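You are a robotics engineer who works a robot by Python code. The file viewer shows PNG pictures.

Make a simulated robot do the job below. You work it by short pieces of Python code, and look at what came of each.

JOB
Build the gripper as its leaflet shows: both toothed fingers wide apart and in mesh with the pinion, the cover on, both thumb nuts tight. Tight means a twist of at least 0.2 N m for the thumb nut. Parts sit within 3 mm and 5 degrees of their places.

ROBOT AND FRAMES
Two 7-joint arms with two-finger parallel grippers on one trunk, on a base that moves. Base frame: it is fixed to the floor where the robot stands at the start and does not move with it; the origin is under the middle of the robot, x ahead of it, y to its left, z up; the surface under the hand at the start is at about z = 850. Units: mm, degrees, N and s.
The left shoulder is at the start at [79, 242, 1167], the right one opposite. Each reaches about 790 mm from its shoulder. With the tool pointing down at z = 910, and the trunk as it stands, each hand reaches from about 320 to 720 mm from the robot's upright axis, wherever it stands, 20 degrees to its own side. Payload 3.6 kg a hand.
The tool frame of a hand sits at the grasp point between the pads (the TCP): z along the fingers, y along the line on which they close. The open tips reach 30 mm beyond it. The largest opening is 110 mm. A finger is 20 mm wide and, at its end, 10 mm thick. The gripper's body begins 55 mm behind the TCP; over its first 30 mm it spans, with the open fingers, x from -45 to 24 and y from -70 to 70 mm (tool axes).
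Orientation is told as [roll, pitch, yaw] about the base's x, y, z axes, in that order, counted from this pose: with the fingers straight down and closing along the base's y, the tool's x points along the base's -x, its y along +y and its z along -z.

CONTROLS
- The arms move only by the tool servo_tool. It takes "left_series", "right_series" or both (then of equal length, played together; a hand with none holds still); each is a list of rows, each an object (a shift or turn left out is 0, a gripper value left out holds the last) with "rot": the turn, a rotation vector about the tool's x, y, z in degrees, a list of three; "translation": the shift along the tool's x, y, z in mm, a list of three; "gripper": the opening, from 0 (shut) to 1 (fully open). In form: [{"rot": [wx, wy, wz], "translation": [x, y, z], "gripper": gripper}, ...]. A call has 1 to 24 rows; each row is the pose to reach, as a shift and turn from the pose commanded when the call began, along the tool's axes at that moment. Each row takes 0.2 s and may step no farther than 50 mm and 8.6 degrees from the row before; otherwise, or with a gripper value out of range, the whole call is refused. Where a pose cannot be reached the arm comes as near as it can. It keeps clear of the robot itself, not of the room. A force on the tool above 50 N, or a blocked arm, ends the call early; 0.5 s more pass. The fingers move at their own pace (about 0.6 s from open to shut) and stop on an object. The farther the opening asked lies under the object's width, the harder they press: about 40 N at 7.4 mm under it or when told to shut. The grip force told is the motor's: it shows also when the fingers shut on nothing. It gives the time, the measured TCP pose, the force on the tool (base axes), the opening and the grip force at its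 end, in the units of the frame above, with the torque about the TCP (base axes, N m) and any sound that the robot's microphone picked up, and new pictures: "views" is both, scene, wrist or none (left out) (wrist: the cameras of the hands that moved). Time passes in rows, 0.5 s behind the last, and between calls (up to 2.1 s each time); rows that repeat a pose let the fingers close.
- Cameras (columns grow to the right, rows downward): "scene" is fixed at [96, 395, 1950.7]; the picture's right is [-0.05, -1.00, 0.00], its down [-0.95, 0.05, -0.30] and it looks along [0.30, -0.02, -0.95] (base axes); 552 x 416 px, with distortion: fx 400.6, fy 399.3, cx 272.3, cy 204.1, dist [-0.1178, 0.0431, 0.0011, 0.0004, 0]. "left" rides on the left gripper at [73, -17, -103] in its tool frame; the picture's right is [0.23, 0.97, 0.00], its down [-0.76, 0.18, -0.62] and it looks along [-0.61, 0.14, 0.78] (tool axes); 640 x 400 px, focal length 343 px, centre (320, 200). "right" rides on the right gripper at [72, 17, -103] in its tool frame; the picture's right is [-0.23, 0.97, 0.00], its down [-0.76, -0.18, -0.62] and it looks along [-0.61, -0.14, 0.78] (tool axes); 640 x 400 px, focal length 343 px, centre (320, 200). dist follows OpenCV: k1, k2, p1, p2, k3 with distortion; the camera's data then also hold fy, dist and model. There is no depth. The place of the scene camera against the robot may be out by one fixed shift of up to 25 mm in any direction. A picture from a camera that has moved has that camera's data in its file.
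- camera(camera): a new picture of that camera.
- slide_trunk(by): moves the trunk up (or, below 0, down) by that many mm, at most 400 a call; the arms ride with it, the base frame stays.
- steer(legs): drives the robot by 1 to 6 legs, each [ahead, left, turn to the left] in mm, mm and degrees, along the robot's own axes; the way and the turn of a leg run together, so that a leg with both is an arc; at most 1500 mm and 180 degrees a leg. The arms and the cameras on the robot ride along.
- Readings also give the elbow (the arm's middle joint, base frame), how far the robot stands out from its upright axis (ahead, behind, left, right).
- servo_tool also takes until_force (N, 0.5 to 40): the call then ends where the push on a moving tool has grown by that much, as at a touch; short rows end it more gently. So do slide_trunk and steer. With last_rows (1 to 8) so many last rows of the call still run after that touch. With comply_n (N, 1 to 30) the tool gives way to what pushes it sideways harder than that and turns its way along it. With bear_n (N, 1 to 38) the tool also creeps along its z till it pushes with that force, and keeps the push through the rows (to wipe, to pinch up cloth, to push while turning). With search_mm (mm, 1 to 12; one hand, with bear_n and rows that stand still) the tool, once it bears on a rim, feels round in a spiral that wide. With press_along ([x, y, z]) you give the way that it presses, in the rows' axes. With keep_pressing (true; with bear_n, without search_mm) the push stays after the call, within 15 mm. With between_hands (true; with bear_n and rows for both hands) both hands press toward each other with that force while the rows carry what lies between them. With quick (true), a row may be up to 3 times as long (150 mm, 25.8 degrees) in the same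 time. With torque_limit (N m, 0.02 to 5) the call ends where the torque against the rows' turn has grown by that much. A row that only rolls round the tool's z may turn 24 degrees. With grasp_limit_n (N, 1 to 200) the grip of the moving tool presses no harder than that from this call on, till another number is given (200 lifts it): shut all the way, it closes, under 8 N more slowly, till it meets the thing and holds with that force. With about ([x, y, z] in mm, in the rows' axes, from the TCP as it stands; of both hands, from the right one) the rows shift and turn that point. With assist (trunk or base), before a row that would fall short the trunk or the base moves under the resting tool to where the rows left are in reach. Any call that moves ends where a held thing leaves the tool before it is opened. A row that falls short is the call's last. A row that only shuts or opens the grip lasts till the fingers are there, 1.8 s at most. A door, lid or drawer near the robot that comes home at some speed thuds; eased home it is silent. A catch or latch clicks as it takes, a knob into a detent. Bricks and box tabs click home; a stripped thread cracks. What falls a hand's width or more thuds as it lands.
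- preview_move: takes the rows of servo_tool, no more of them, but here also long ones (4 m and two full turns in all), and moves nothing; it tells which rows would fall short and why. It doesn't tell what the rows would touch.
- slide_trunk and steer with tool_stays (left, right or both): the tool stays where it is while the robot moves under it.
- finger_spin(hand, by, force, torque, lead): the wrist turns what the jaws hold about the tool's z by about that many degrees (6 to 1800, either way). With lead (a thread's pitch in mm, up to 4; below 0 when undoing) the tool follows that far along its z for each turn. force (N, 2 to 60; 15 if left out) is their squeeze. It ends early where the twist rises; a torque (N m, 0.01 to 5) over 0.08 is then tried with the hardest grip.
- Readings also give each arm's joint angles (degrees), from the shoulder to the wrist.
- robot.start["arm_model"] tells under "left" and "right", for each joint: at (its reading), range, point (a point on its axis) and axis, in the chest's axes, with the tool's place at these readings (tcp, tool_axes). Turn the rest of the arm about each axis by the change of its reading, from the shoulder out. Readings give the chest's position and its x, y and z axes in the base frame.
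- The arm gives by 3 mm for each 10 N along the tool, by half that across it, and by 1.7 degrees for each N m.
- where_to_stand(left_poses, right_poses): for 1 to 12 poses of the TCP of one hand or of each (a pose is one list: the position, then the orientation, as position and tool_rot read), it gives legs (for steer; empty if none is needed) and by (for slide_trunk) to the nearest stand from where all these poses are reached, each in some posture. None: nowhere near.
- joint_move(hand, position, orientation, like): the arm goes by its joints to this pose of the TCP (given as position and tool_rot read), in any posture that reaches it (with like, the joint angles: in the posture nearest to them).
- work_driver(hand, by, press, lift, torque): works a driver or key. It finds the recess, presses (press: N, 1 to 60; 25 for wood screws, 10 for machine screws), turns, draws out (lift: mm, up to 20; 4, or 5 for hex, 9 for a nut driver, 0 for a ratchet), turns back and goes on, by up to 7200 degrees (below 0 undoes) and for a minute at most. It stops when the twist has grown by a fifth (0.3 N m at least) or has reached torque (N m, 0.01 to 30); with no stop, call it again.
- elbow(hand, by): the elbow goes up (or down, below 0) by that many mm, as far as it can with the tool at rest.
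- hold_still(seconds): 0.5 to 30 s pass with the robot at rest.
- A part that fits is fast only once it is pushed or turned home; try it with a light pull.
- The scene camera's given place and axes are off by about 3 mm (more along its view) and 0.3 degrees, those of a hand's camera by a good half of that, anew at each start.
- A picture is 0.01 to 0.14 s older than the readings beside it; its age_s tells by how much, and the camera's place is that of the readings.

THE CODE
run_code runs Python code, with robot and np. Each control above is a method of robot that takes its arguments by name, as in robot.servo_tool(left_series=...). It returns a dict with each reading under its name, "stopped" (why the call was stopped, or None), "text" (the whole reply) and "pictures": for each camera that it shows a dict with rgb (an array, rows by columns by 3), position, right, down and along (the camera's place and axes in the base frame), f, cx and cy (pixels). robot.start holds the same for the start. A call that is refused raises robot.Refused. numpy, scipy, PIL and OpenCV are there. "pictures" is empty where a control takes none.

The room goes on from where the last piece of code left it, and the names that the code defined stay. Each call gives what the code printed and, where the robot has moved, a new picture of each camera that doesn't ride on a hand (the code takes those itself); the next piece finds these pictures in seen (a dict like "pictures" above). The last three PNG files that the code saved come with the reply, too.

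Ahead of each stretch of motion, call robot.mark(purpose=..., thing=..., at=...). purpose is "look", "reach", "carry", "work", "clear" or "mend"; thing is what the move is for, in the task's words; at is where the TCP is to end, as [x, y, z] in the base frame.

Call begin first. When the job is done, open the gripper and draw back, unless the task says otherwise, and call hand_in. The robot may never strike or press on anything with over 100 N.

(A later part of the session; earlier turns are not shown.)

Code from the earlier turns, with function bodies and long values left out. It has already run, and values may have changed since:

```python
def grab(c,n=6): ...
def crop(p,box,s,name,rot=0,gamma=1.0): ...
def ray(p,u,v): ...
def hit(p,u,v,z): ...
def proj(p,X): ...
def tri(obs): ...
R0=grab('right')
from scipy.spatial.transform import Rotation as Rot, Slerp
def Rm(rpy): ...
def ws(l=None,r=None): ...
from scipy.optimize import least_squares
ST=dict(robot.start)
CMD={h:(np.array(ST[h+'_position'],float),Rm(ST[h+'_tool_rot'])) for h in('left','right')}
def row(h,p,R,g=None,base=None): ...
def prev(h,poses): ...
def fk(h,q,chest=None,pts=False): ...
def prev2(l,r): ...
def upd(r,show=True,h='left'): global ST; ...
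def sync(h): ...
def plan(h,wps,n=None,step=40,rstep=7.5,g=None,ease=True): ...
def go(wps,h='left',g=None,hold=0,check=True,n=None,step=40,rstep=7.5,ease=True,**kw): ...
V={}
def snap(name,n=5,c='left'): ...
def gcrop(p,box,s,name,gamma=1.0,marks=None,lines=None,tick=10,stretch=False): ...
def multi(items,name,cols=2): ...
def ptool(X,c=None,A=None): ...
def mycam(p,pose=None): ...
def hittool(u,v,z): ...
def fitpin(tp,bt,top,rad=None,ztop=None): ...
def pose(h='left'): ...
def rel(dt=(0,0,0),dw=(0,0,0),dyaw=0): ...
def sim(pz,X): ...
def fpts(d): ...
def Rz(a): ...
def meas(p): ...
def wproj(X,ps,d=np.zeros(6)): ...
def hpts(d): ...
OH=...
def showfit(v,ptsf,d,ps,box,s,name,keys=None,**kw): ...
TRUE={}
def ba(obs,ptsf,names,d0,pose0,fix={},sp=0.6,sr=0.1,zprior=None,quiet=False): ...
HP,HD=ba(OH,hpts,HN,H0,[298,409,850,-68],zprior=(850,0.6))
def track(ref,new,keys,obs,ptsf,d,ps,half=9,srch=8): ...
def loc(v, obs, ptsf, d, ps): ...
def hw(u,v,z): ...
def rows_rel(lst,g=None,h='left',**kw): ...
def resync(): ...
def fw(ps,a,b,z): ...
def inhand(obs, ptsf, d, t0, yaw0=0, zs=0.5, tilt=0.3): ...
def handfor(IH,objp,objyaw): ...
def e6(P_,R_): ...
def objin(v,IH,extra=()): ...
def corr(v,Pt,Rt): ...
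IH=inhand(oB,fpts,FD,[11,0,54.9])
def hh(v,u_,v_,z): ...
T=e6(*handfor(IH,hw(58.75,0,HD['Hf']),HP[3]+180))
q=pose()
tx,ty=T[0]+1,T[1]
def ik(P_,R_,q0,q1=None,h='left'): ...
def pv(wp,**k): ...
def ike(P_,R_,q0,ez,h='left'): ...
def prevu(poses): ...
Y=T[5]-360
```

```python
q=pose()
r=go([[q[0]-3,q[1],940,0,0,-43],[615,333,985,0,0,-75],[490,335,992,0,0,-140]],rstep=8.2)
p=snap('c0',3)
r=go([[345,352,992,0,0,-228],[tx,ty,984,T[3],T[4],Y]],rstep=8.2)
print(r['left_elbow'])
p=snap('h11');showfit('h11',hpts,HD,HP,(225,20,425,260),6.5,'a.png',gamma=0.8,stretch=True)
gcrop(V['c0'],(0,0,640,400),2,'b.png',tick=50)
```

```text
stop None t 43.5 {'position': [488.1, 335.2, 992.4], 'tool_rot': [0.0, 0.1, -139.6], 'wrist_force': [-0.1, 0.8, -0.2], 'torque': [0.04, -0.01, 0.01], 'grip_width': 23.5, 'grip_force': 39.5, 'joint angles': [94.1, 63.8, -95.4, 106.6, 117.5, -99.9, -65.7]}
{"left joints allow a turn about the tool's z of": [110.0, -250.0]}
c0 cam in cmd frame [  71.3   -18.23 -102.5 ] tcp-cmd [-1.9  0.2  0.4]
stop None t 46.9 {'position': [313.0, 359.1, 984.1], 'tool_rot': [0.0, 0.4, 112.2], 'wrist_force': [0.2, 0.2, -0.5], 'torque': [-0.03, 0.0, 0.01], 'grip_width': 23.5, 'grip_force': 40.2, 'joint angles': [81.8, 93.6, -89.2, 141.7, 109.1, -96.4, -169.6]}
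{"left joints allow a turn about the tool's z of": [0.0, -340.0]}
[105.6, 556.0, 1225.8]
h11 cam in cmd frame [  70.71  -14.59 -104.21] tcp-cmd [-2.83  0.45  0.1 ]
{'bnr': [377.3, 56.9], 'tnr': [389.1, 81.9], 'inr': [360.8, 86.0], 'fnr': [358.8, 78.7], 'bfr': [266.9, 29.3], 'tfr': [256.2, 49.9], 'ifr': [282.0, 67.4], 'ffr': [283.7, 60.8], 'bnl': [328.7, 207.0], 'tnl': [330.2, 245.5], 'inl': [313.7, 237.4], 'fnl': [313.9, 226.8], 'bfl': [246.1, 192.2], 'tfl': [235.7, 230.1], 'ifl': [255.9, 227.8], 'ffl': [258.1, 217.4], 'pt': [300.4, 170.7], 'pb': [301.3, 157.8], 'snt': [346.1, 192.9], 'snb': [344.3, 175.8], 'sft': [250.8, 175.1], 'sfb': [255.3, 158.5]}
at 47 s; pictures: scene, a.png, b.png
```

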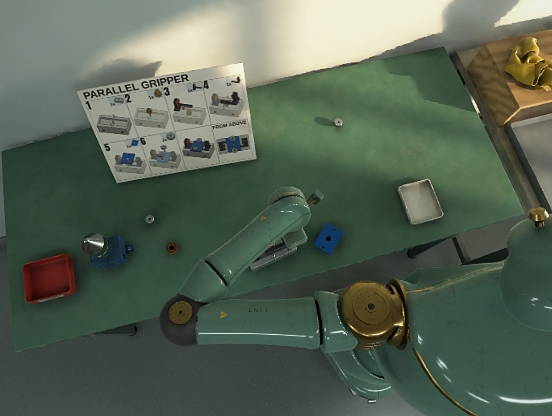

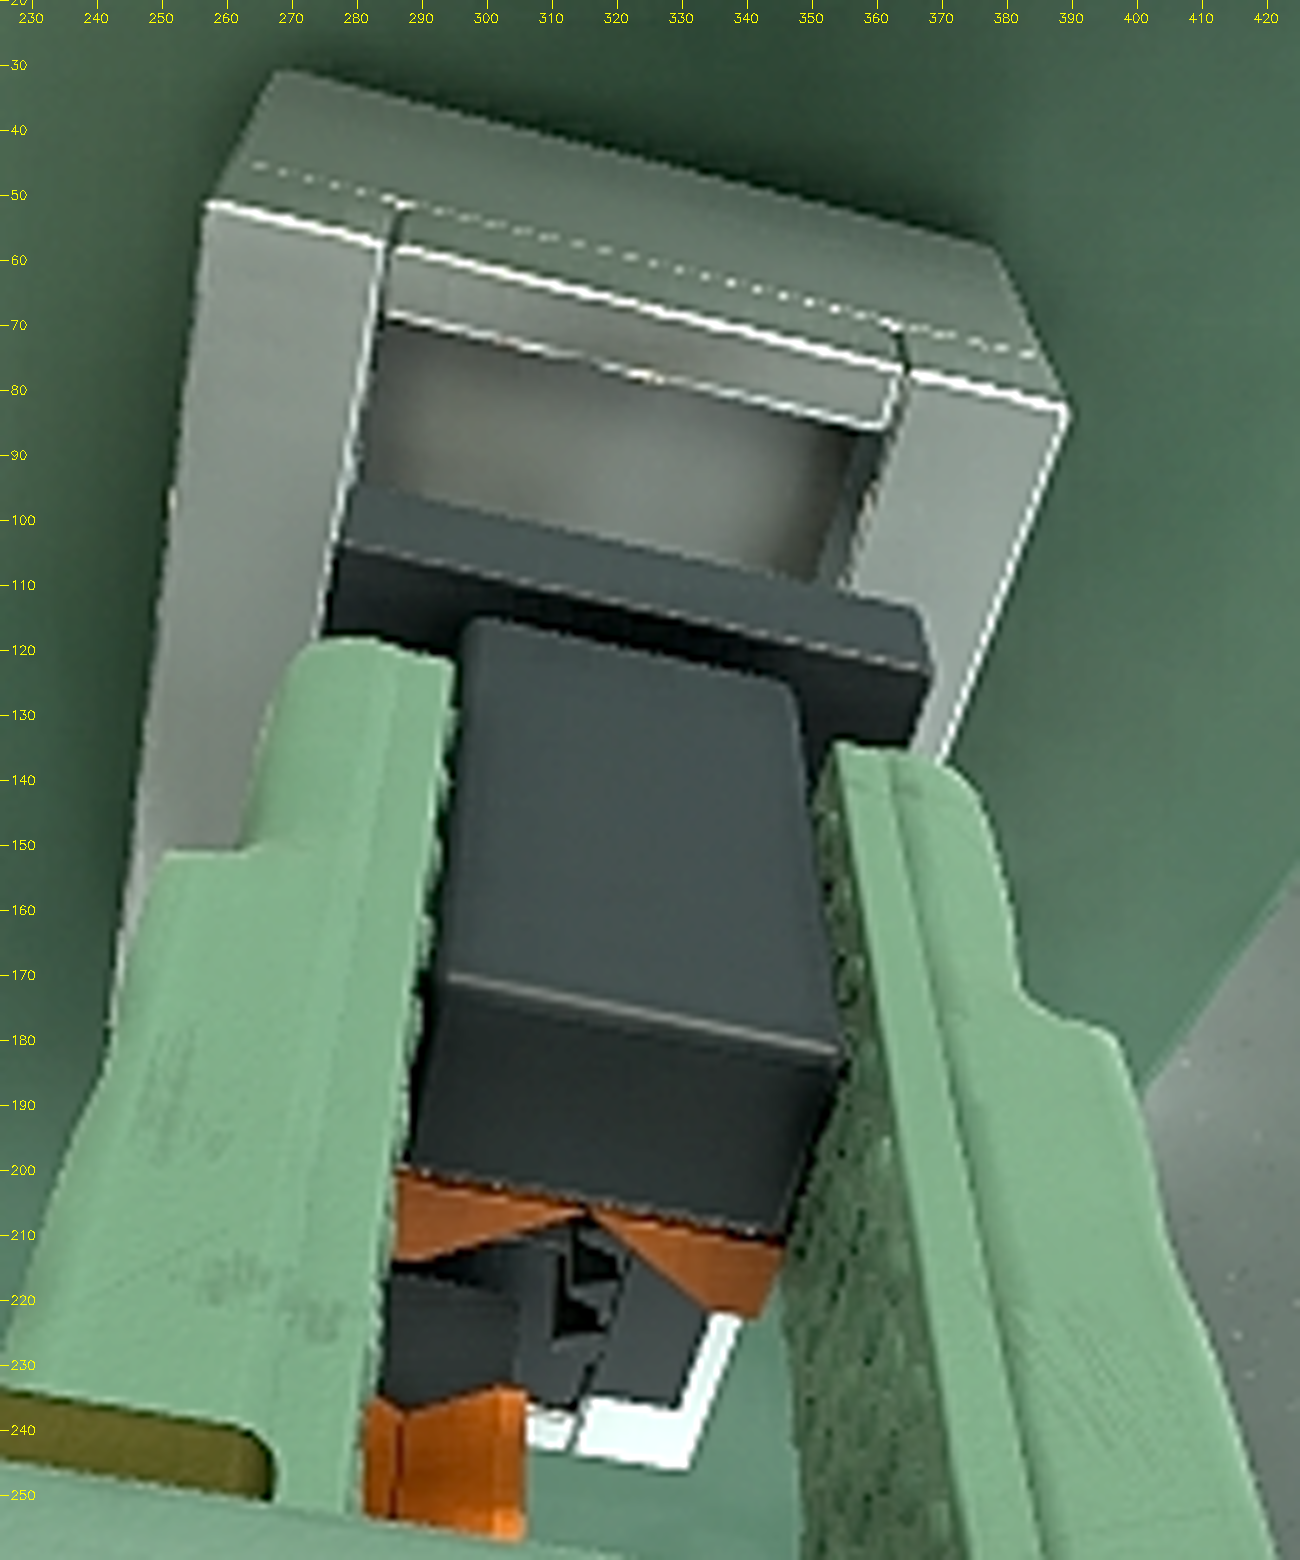

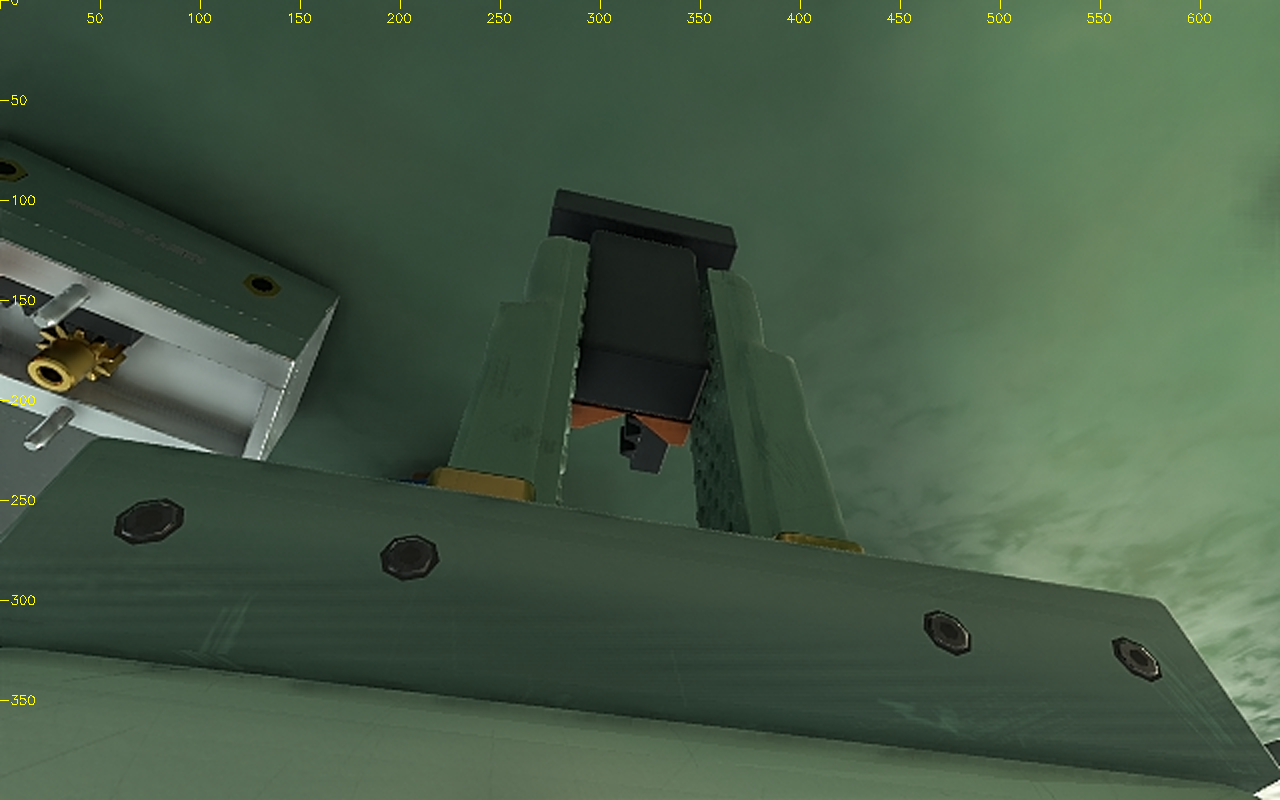

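```python
OH['h11']=dict(bnr=(377.8,57.7),tnr=(390,82.5),inr=(361.5,87),bfr=(267.7,30.3),tfr=(256.8,50.7),ifr=(283,68.5),tnl=(330.8,246.5))
loc('h11',OH['h11'],hpts,HD,HP);objin('h11',IH,[(75,21.6,0)])
t=corr('h11',*handfor(IH,hw(58.8,-0.1,HD['H']+2.5),HP[3]+180));print(t)
print(prev('left',[t,t-[0,0,17,0,0,0]]))
r=go([t],step=10);print(r['left_elbow'],r['chest position'])
KB=['tnr','tfr','bnr','bfr','inr','ifr']
p=snap('h12');o=track('h11','h12',KB,OH,hpts,HD,HP,half=6);OH['h12']=o
loc('h12',o,hpts,HD,HP);objin('h12',IH,[(75,21.6,0)])
gcrop(p,(235,50,415,260),7,'a.png',gamma=0.7,stretch=True)
```

```text
h11 d [ 0.54 -0.02 -0.34 -0.03 -0.02 -0.03] true [314.18 359.14 984.02] [  0.08   0.45 112.21] true-cmd [-1.64  0.49  0.02] maxres 0.25
object in housing [58.16 -0.39 79.15] [ -0.04   0.11 179.94] [array([-16.86, -21.91,  78.98])]
[316.4  358.07 954.99   0.16   0.22 112.34]
every row is in reach
stop None t 47.9 {'position': [316.2, 358.8, 955.1], 'tool_rot': [0.1, 0.4, 112.3], 'wrist_force': [0.1, -0.1, -1.1], 'torque': [-0.01, 0.03, -0.02], 'grip_width': 23.5, 'grip_force': 40.1, 'joint angles': [78.2, 91.6, -92.2, 139.6, 101.6, -90.8, -171.0]}
{"left joints allow a turn about the tool's z of": [0.0, -340.0]}
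[116.1, 553.9, 1218.4] [76.2, 0.4, 1230.3]
h12 cam in cmd frame [  72.49  -16.8  -104.28] tcp-cmd [-0.2   0.73  0.11]
{'tnr': 0.99, 'tfr': 0.95, 'bnr': 0.99, 'bfr': 0.99, 'inr': 0.96, 'ifr': 0.83}
h12 d [ 0.43  0.52  0.11 -0.04 -0.05 -0.05] true [316.78 358.86 955.47] [  0.09   0.4  112.29] true-cmd [0.38 0.78 0.48] maxres 0.47
object in housing [59.34  1.92 50.58] [  -0.02    0.06 -179.99] [array([-15.65, -19.7 ,  50.49])]
at 48 s; pictures: scene, a.png
```

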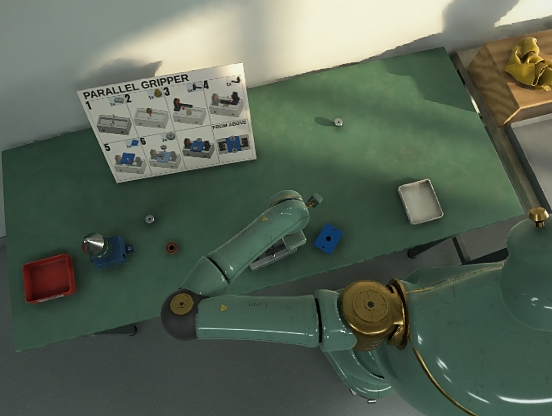

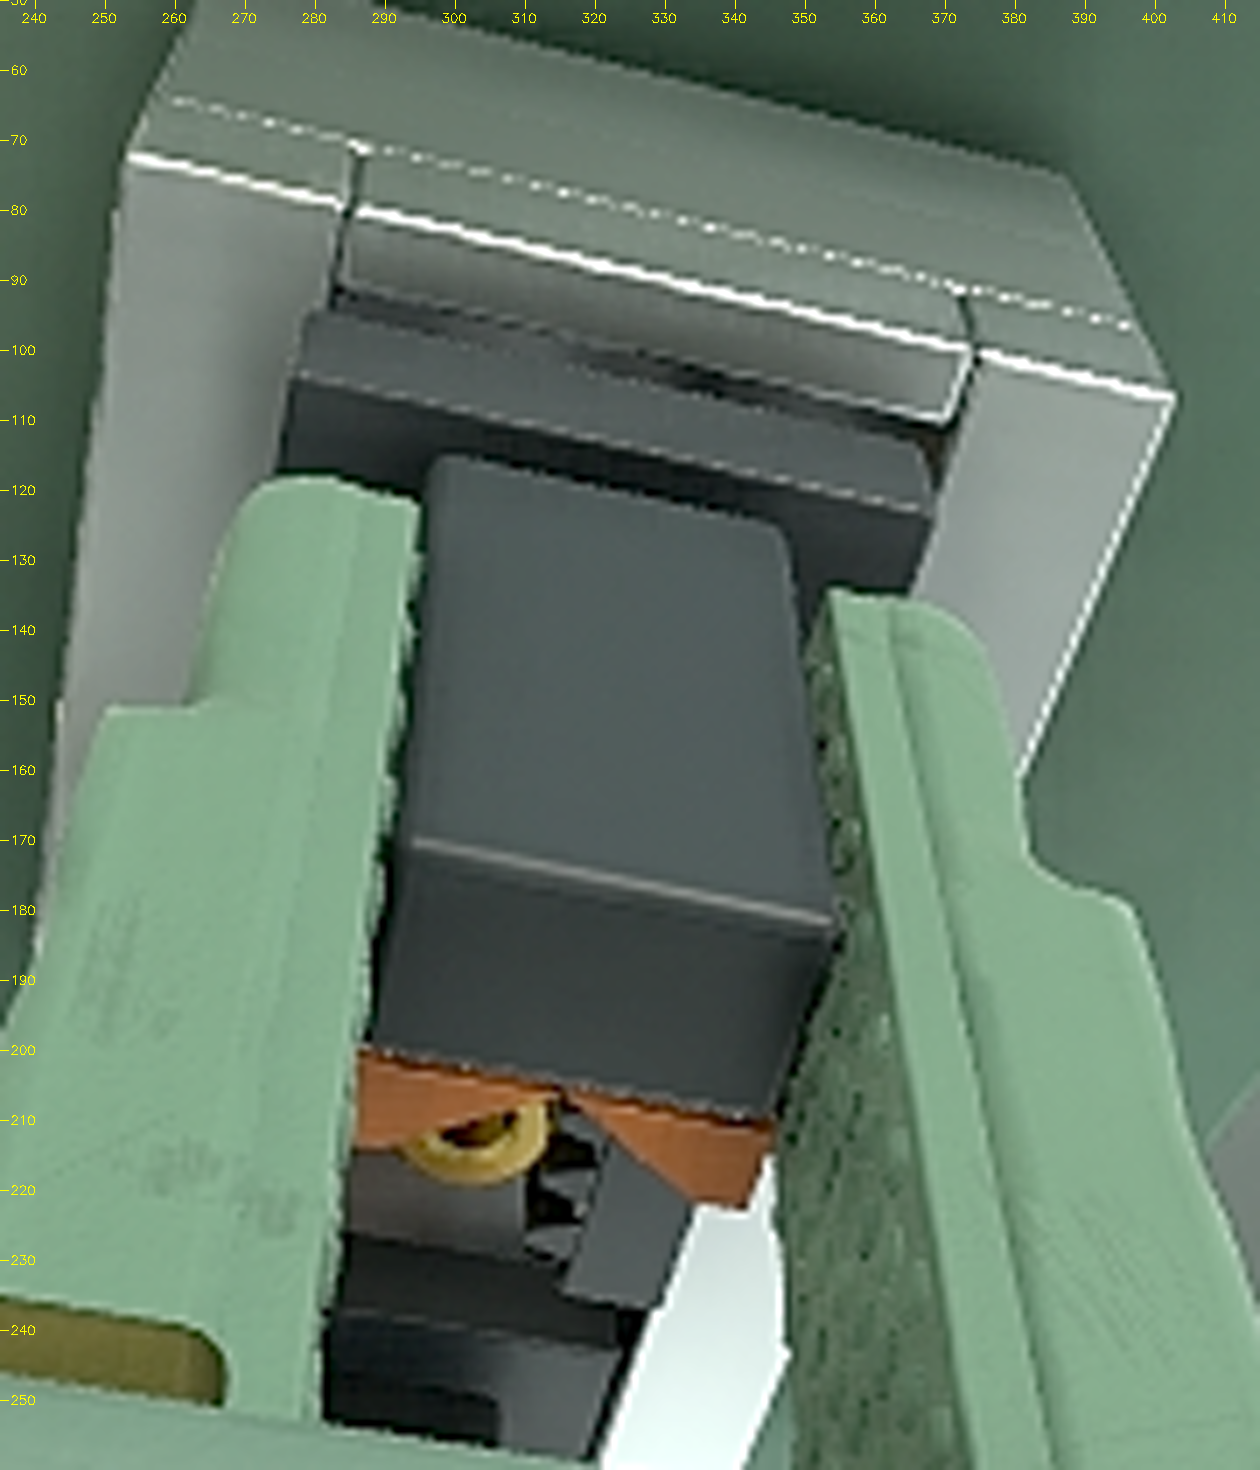

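```python
r=rows_rel([(-0.5,1.7,1.6)])
p=snap('h13');o=track('h11','h13',KB,OH,hpts,HD,HP,half=6);OH['h13']=o
loc('h13',o,hpts,HD,HP);objin('h13',IH,[(75,21.6,0)])
gcrop(p,(235,50,415,260),7,'a.png',gamma=0.7,stretch=True)
```

```text
stop None t 48.4 {'position': [314.0, 358.8, 954.3], 'tool_rot': [0.0, 0.4, 112.3], 'wrist_force': [-0.1, 0.5, -0.9], 'torque': [-0.01, -0.03, -0.03], 'grip_width': 23.5, 'grip_force': 40.0, 'joint angles': [77.8, 92.0, -92.5, 140.0, 100.9, -90.4, -171.1]}
{"left joints allow a turn about the tool's z of": [0.0, -340.0]}
h13 cam in cmd frame [  71.19  -15.46 -104.48] tcp-cmd [-0.64  0.92  0.91]
{'tnr': 0.98, 'tfr': 0.98, 'bnr': 0.99, 'bfr': 0.99, 'inr': 0.93, 'ifr': 0.9}
h13 d [ 0.18  0.6   0.09 -0.05 -0.05 -0.09] true [313.96 359.15 954.25] [  0.01   0.39 112.23] true-cmd [-0.68  1.26  0.86] maxres 0.61
object in housing [58.01 -0.53 49.36] [ -0.11   0.05 179.96] [array([-17.01, -22.07,  49.26])]
at 48 s; pictures: scene, a.png
```

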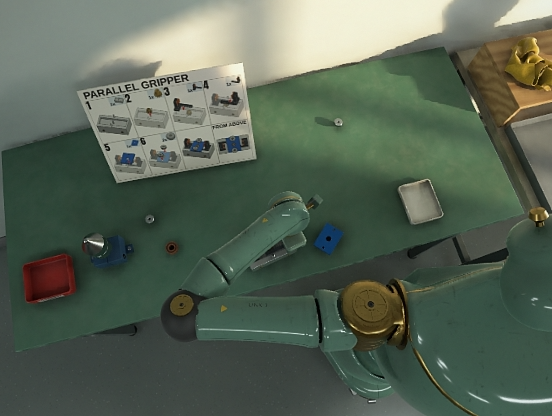

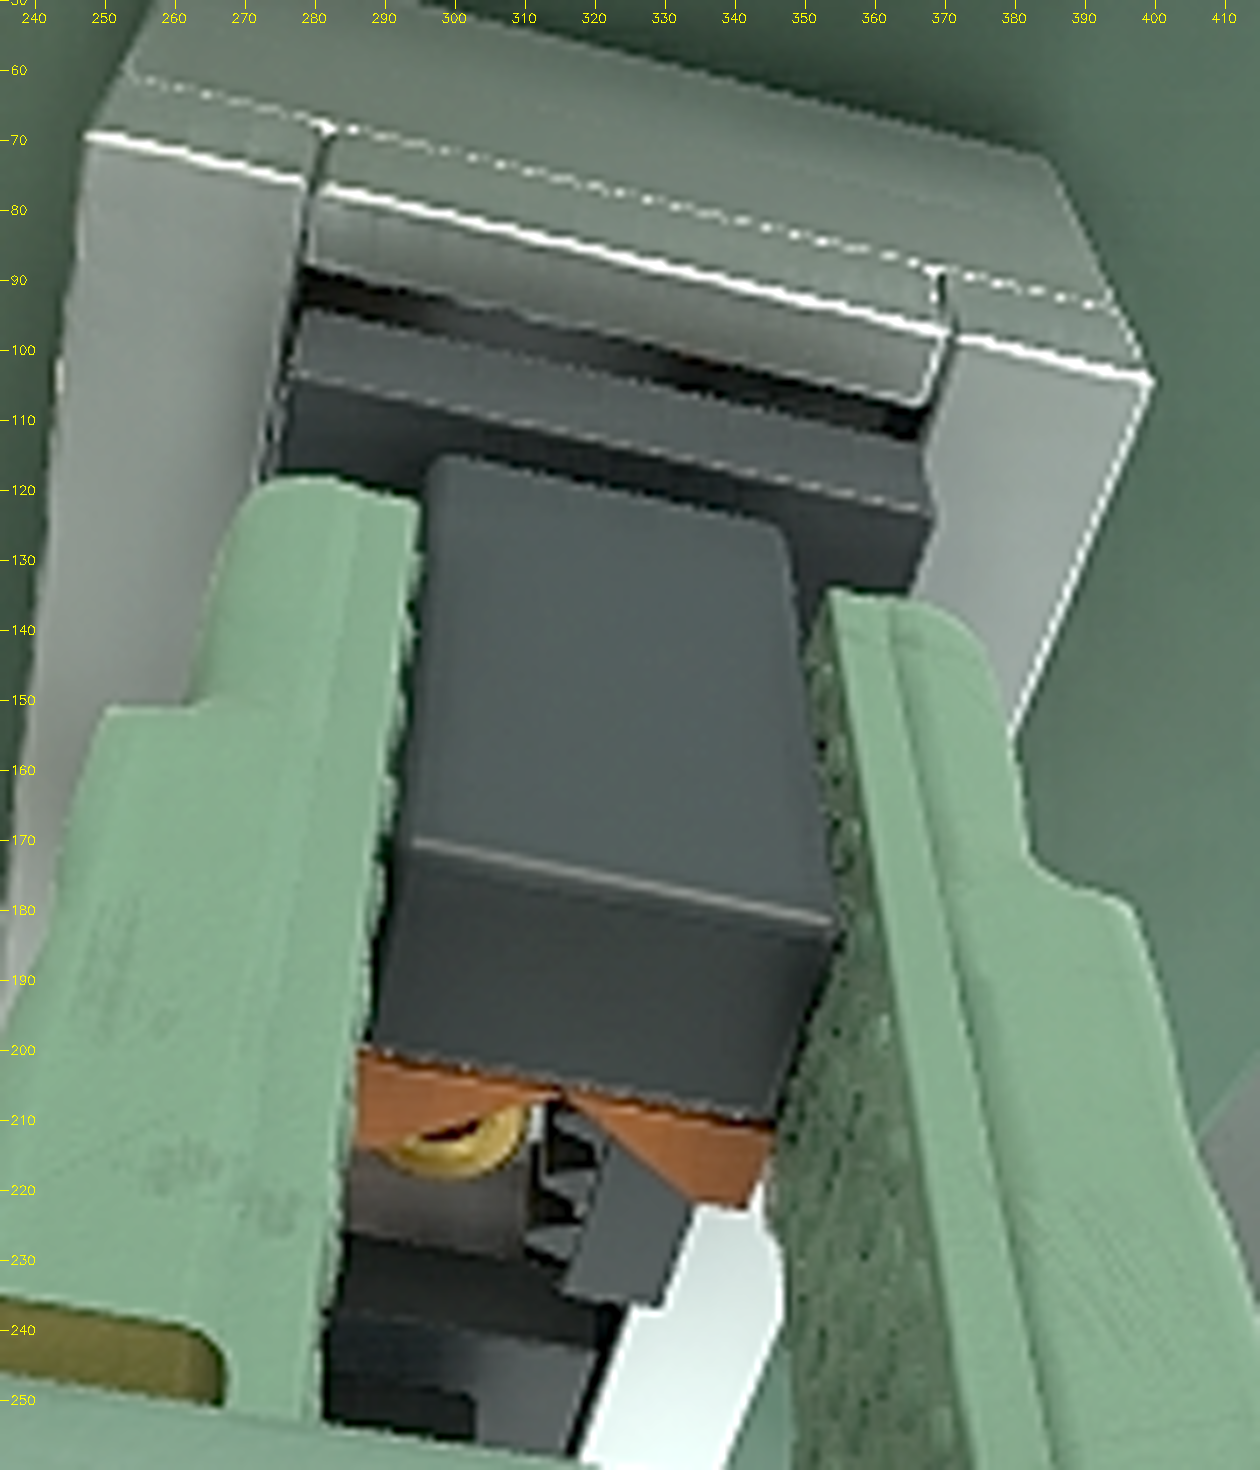

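```python
r=rows_rel([(0.6,-0.4,z) for z in (0.5,1.5,2.5,3.5,4.5,6.5,9,11.5,13.5,15)],until_force=5)
p=snap('h14');o=track('h11','h14',KB,OH,hpts,HD,HP,half=6);OH['h14']=o
loc('h14',o,hpts,HD,HP);objin('h14',IH,[(75,21.6,0)])
gcrop(p,(235,50,415,260),7,'a.png',gamma=0.7,stretch=True)
```

```text
stop stopped in row 10 (left hand): the force on the tool changed by as much as was asked; the commanded pose now lies on the row's line, as far along as the tool got t 51.2 {'position': [312.7, 357.2, 940.7], 'tool_rot': [0.0, 0.2, 112.2], 'wrist_force': [1.2, -0.3, -0.1], 'torque': [0.05, 0.03, -0.05], 'grip_width': 23.5, 'grip_force': 40.6, 'joint angles': [76.1, 90.8, -93.6, 139.1, 97.7, -88.2, -171.2]}
{"left joints allow a turn about the tool's z of": [0.0, -340.0], 'stopped in row 10 (left hand)': "the force on the tool changed by as much as was asked; the commanded pose now lies on the row's line, as far along as the tool got"}
resync [313.35 357.19 940.98   0.03   0.27 112.24]
h14 cam in cmd frame [  72.86  -17.4  -103.58] tcp-cmd [-0.65  0.01 -0.28]
{'tnr': 0.98, 'tfr': 0.97, 'bnr': 0.99, 'bfr': 0.86, 'inr': 0.97, 'ifr': 0.96}
h14 d [ 1.5   0.61  0.22 -0.08  0.01  0.06] true [314.85 357.8  941.2 ] [  0.07   0.34 112.3 ] true-cmd [1.5  0.61 0.22] maxres 0.44
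object in housing [59.56 -0.24 36.31] [  -0.05    0.01 -179.98] [array([-15.44, -21.87,  36.28])]
at 51 s; pictures: scene, a.png
```

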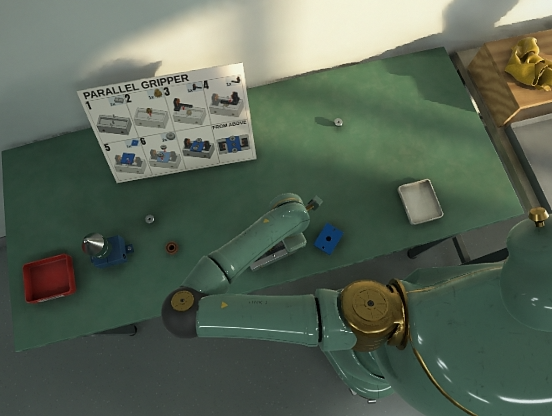

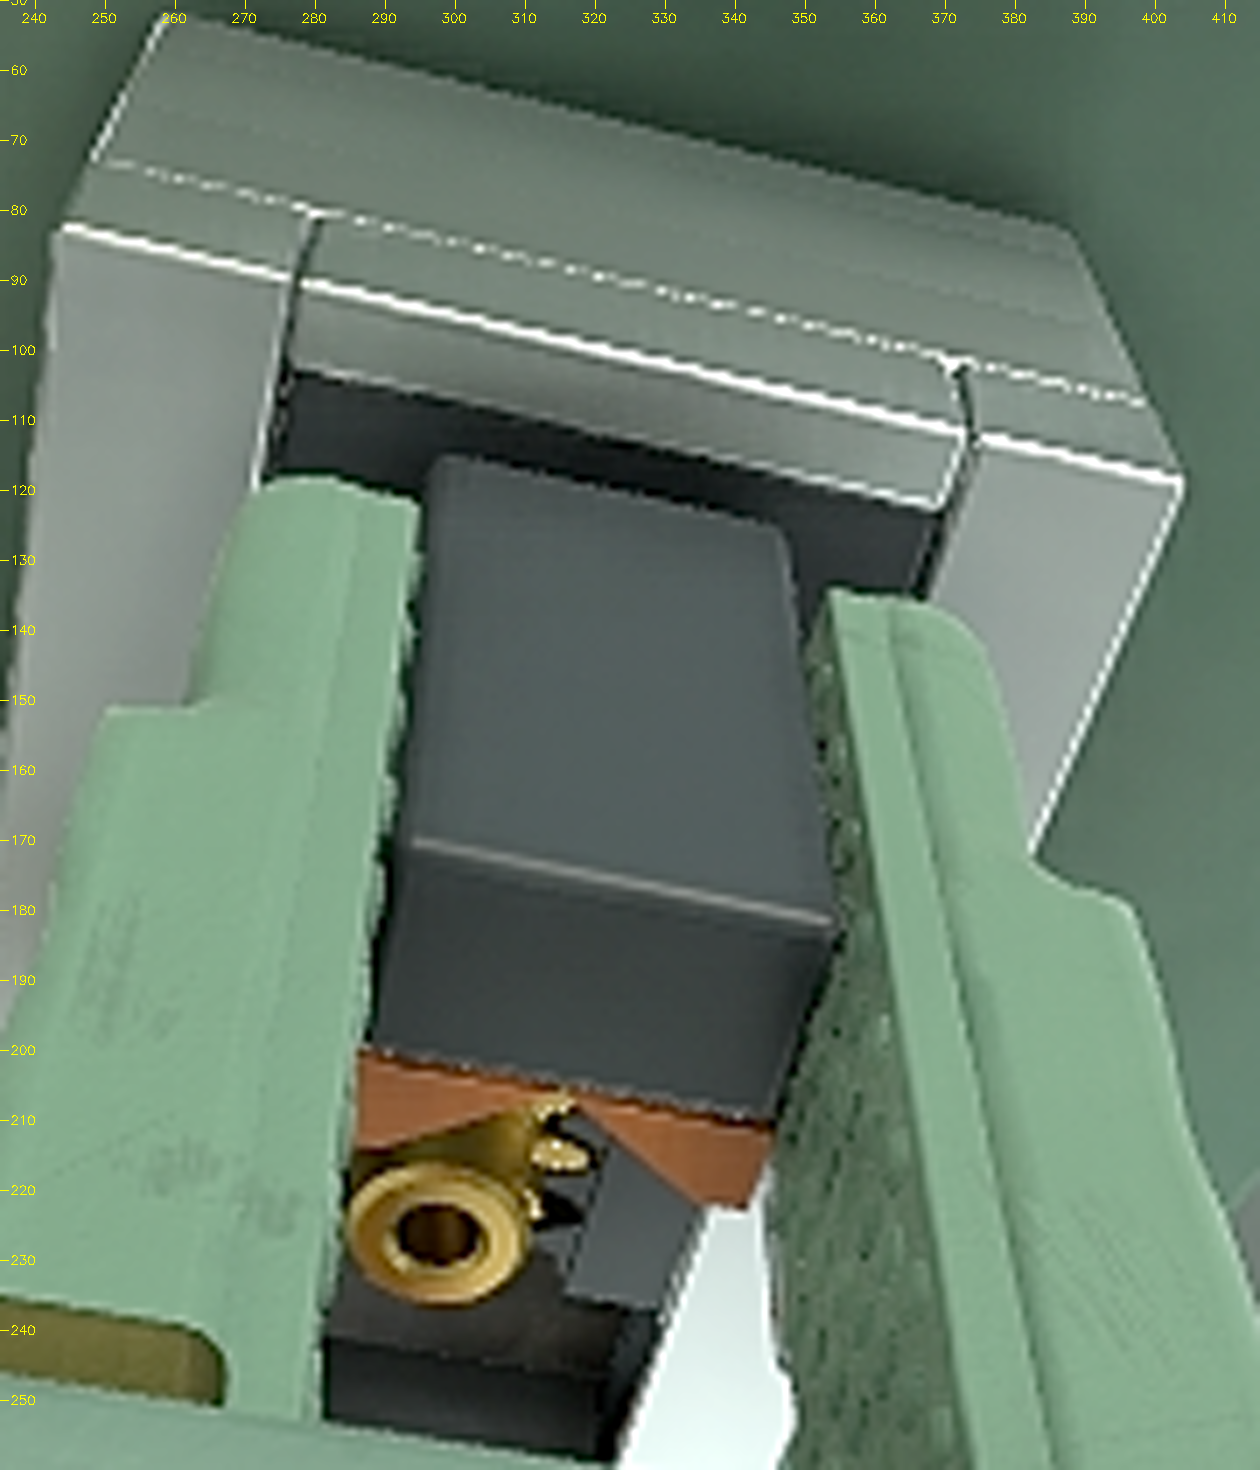

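```python
CMD['left']=(CMD['left'][0]+[1.3,0,0],CMD['left'][1])
robot.mark(purpose='clear',thing='second toothed finger',at=[315,358,990])
r=rows_rel([(0,0,0),(0,0,0),(0,0,-8),(0,0,-27),(0,0,-48)],g=50)
p=snap('h15');gcrop(p,(225,20,415,260),6,'a.png',gamma=0.7,stretch=True)
for z in(860,870,880):
    print(z,'R0',hit(R0,507.75,48.75,z),hit(R0,467.3,27.3,z),hit(R0,492.75,31.25,z),'h1',hit(mycam(V['h1'],TRUE['h1']),155,44,z),'a2',hit(mycam(V['a2'],TRUE['a2']),618,22,z))
k=dict(stretch=True,gamma=0.7)
multi([(V['a2'],(590,0,640,90),7,k),(V['h1'],(120,0,250,60),7,k),(V['c0'],(185,225,235,255),12,k)],'b.png')
```

```text
stop None t 52.9 {'position': [313.1, 359.4, 989.1], 'tool_rot': [0.0, 0.2, 112.2], 'wrist_force': [-0.1, 0.5, 0.2], 'torque': [-0.02, 0.02, 0.02], 'grip_width': 50.0, 'grip_force': 0.1, 'joint angles': [80.3, 93.9, -86.6, 142.2, 110.3, -97.3, -169.2]}
{"left joints allow a turn about the tool's z of": [0.0, -340.0]}
h15 cam in cmd frame [  70.31  -16.13 -102.5 ] tcp-cmd [-1.49  2.    0.12]
860 R0 [365.12 245.73 860.  ] [331.61 200.22 860.  ] [342.13 227.69 860.  ] h1 [366.25 237.53 860.  ] a2 [330.45 203.22 860.  ]
870 R0 [361.36 241.28 870.  ] [328.67 196.87 870.  ] [338.93 223.68 870.  ] h1 [361.72 239.95 870.  ] a2 [329.56 195.11 870.  ]
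880 R0 [357.6  236.82 880.  ] [325.73 193.53 880.  ] [335.73 219.67 880.  ] h1 [357.2  242.37 880.  ] a2 [328.68 187.   880.  ]
at 53 s; pictures: scene, a.png, b.png
```

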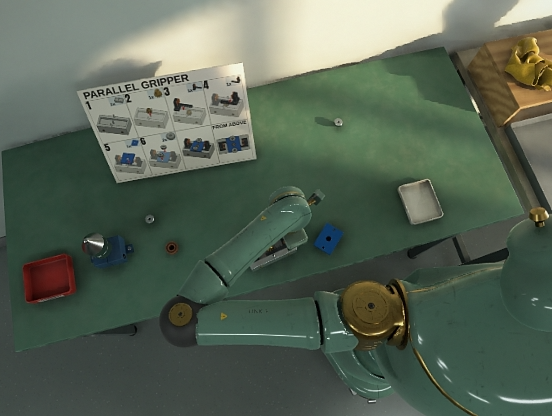

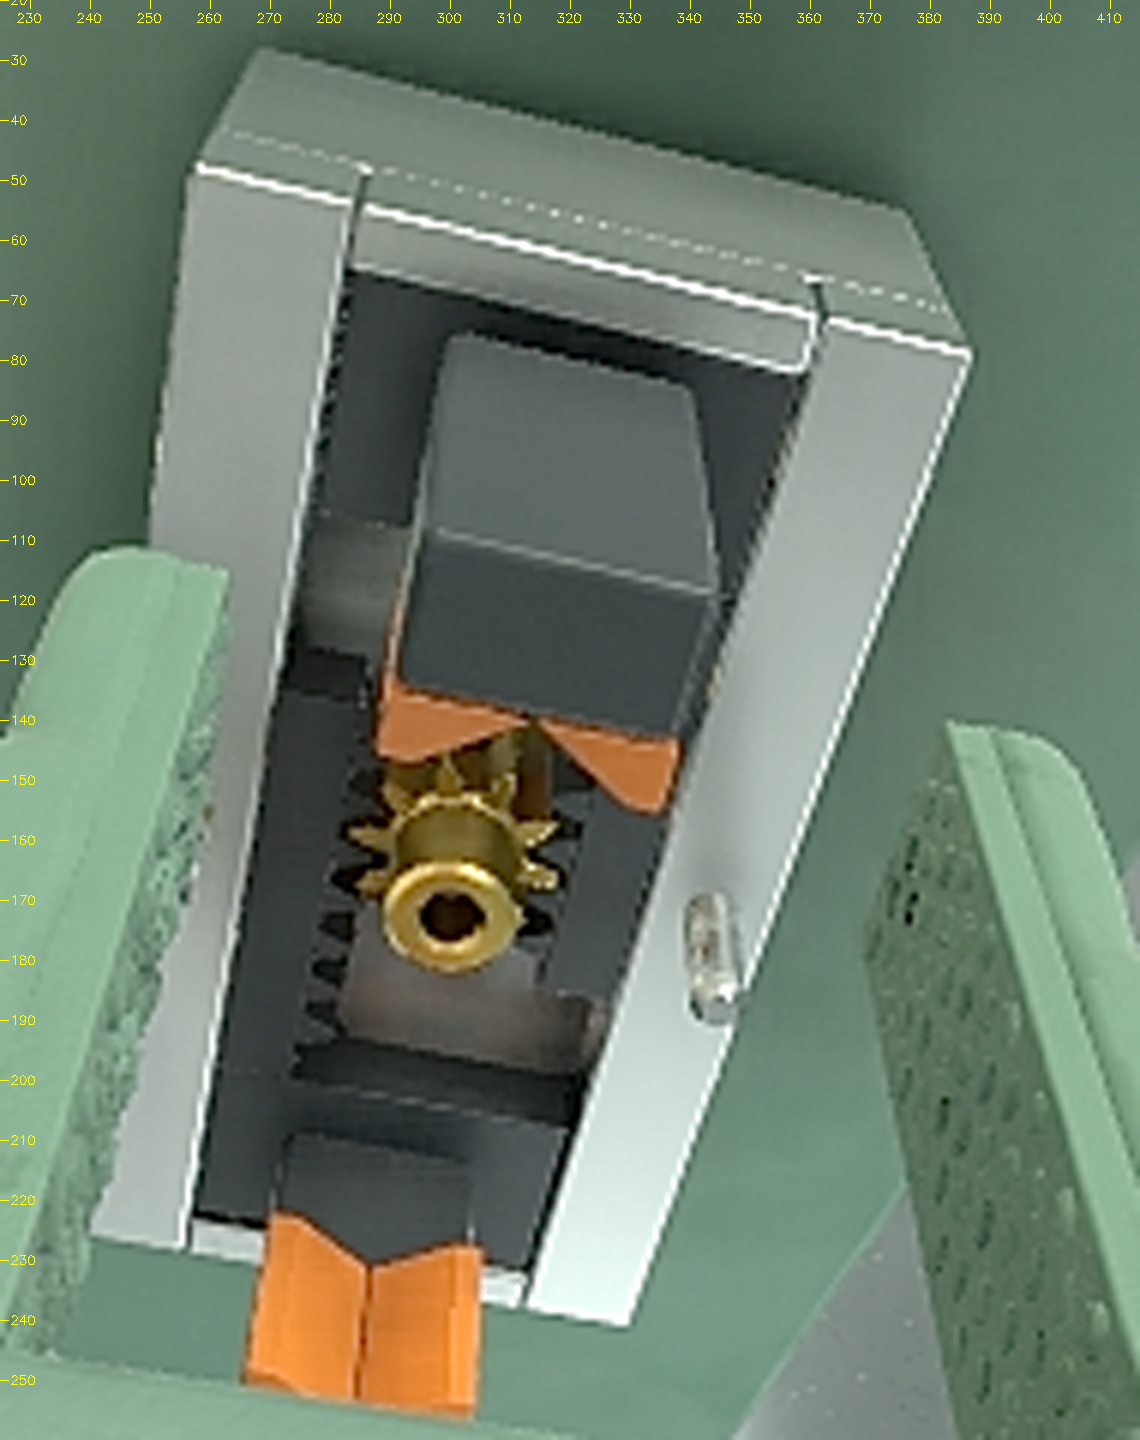

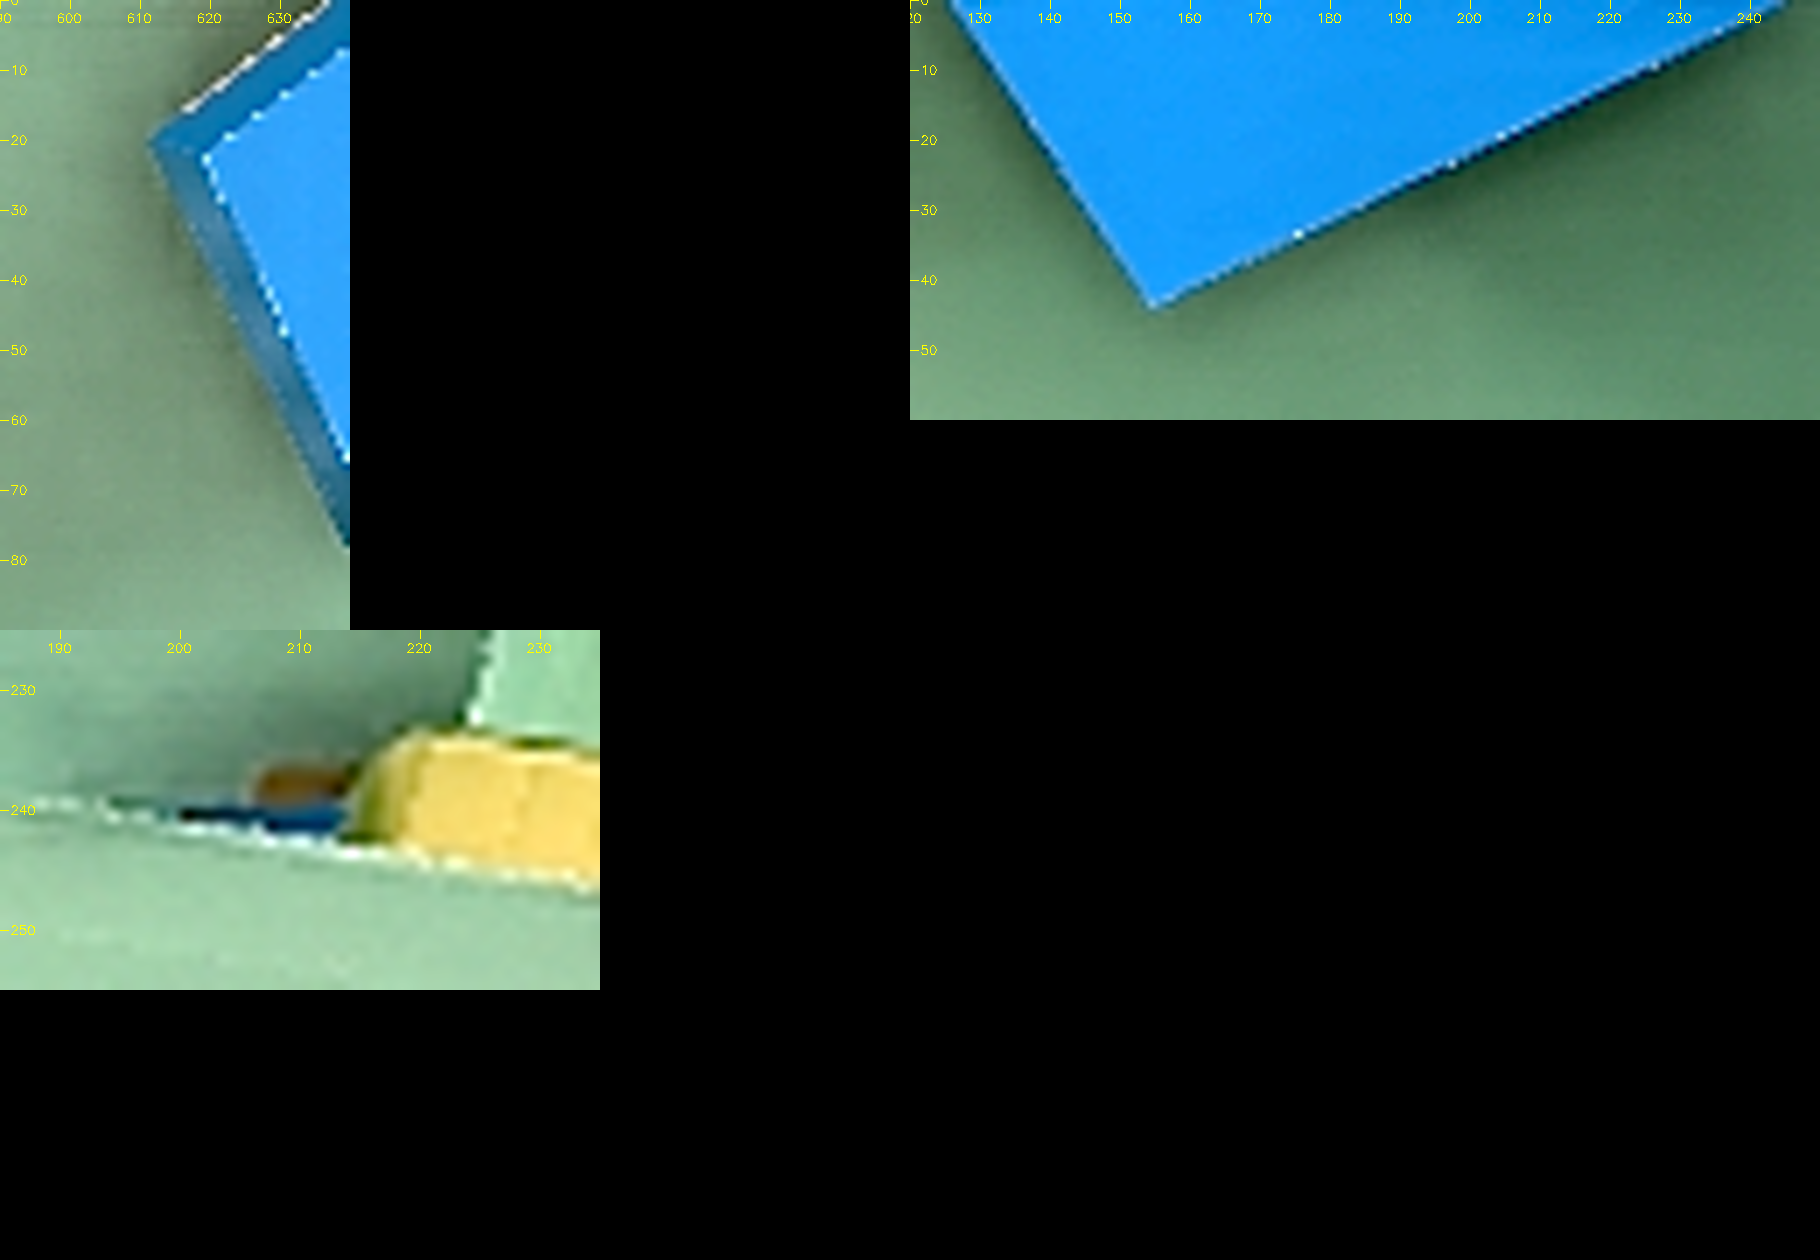

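```python
robot.mark(purpose='reach',thing='cover',at=[316,239,895])
wp=[[348,305,988,0,0,-195],[337,258,958,0,0,-152],[317,239,929,0,0,-125.6]]
print(pv(wp,rstep=8.2))
r=go(wp,g=95,rstep=8.2)
p=snap('c1');gcrop(p,(190,60,460,215),6,'a.png',gamma=0.8,stretch=True)
```

```text
16 every row is in reach
stop None t 56.5 {'position': [317.2, 238.0, 928.0], 'tool_rot': [-0.2, -0.1, -125.1], 'wrist_force': [0.0, -0.3, 0.3], 'torque': [0.03, -0.01, 0.0], 'grip_width': 94.6, 'grip_force': 0.0, 'joint angles': [76.5, 65.4, -96.9, 142.9, 95.4, -98.7, -15.2]}
{"left joints allow a turn about the tool's z of": [150.0, -180.0]}
c1 cam in cmd frame [  72.16  -16.36 -103.7 ] tcp-cmd [ 0.2 -1.  -1. ]
at 57 s; pictures: scene, a.png
```

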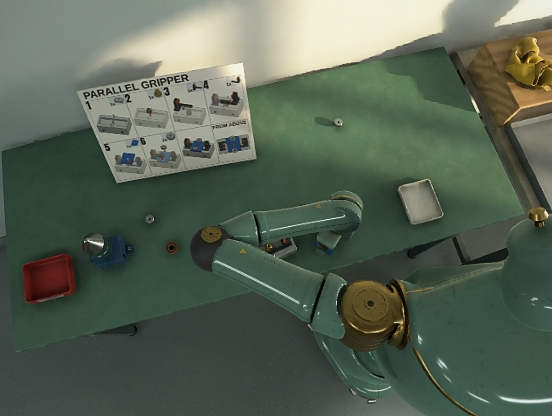

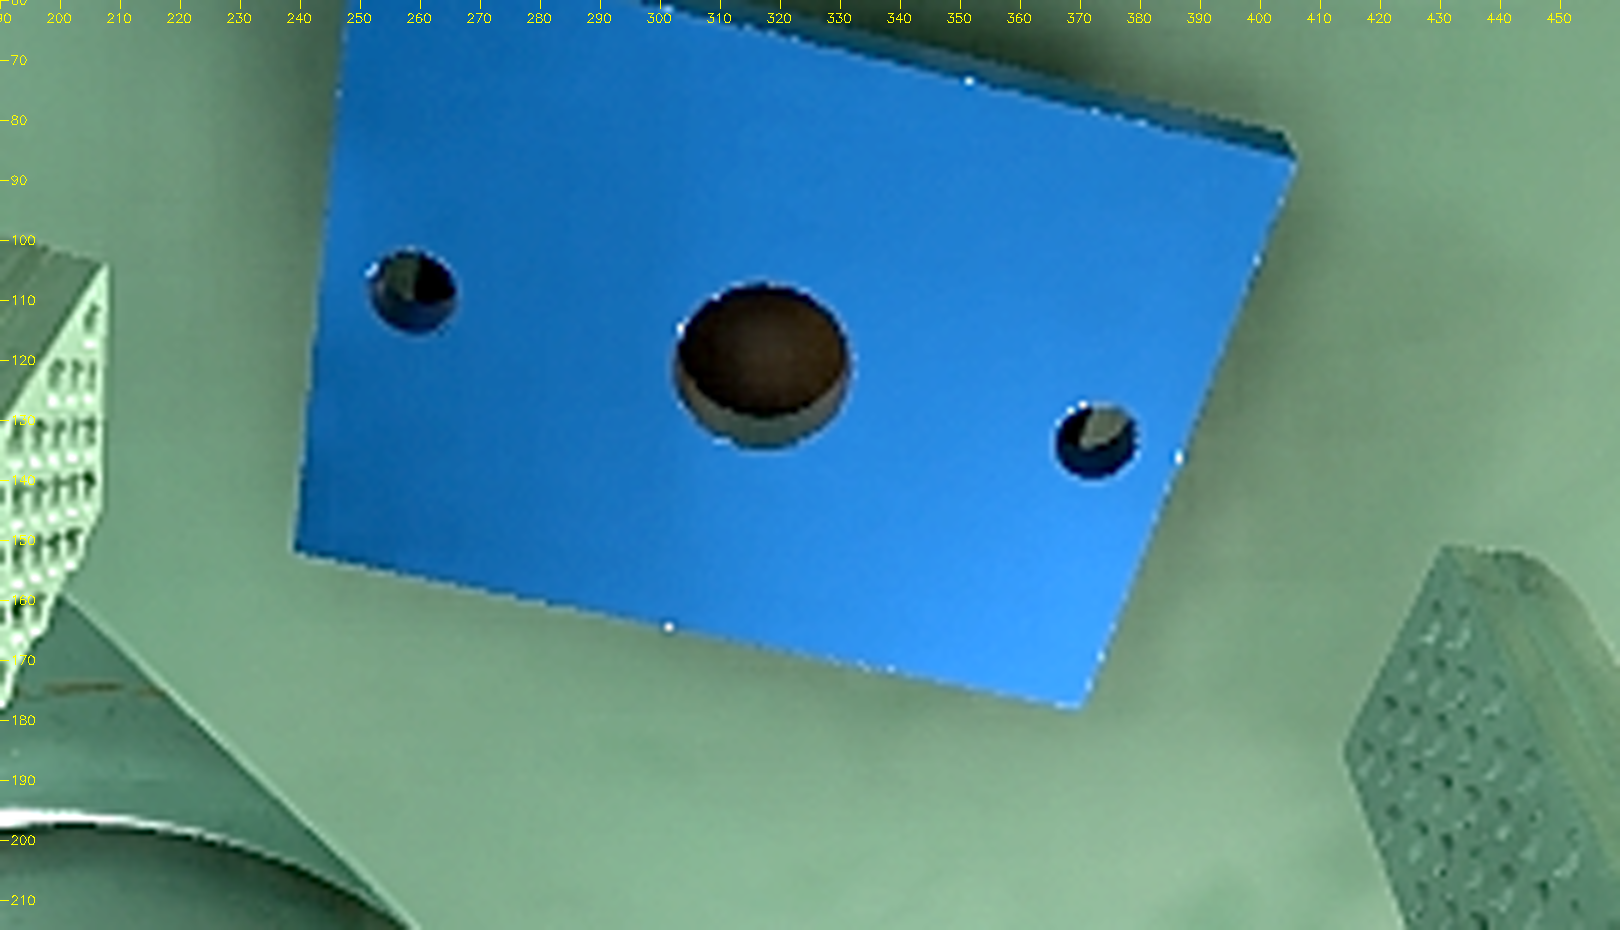

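```python
CN=['a','b','t','S'];Cd0=dict(a=27.5,b=36.7,t=5.5,S=29.54)
def cpts(d):
    g=type('o',(),d);P={'hp':(0,g.S,0),'hm':(0,-g.S,0),'hc':(0,0,0)}
    for n1,sx in(('n',-1),('f',1)):
        for n2,sy in(('p',1),('m',-1)): P['t'+n1+n2]=(sx*g.a,sy*g.b,0);P['b'+n1+n2]=(sx*g.a,sy*g.b,-g.t)
    return {k:np.array(v,float) for k,v in P.items()}
OC={'c1':dict(tnp=(406.7,86.3),bnp=(404.5,81.5),tfp=(370,178.8),tfm=(238.7,152.2),hp=(372.8,133.6),hm=(258.8,108.6),hc=(317.1,121.5)),'h1':dict(tnp=(154.7,44.5)),'a2':dict(tfp=(618.8,22),bfp=(611,20))}
ba(OC,cpts,CN,Cd0,[316,239,869,-125.6])
CP,CD=ba(OC,cpts,CN,Cd0,[316,239,869,-125.6],fix={'S':(29.54,0.1)})
c=mycam(V['c1'],TRUE['c1']);print('hole d',np.linalg.norm(hit(c,251.3,108.5,CP[2])-hit(c,266.3,108.5,CP[2])),np.linalg.norm(hit(c,302,121.3,CP[2])-hit(c,332.2,121.3,CP[2])))
c=mycam(V['h2'],TRUE['h2']);print('stud d',np.linalg.norm(hit(c,323.7,60,905)-hit(c,337.8,60,905)))
```

```text
pose [ 315.52  238.65  870.49 -125.7 ] +- [0.43 0.49 0.74 0.19]
{'a': 27.32, 'b': 37.02, 't': 5.92, 'S': 29.49}
c1 d [-0.21  0.66 -0.19  0.02  0.02  0.01] true-cmd [-0.03  0.   -0.43] rms 0.13 {}
h1 d [-0.17 -0.78  0.08 -0.04  0.01 -0.02] true-cmd [-1.27 -2.08  0.6 ] rms 0.11 {}
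a2 d [ 0.39  0.08  0.1   0.01 -0.01 -0.03] true-cmd [-0.22 -0.67  0.13] rms 0.17 {}
pose [ 315.51  238.65  870.42 -125.69] +- [0.43 0.49 0.66 0.19]
{'a': 27.34, 'b': 37.05, 't': 5.92, 'S': 29.53}
c1 d [-0.2   0.71 -0.15  0.02  0.02  0.01] true-cmd [-0.02  0.05 -0.39] rms 0.13 {}
h1 d [-0.17 -0.77  0.08 -0.04  0.01 -0.02] true-cmd [-1.28 -2.06  0.6 ] rms 0.11 {}
a2 d [ 0.39  0.04  0.07  0.01 -0.01 -0.03] true-cmd [-0.22 -0.71  0.1 ] rms 0.17 {}
hole d 7.387820128502449 15.239827120221813
stud d 6.187119952766711
at 57 s; pictures: none, as the robot has not moved
```

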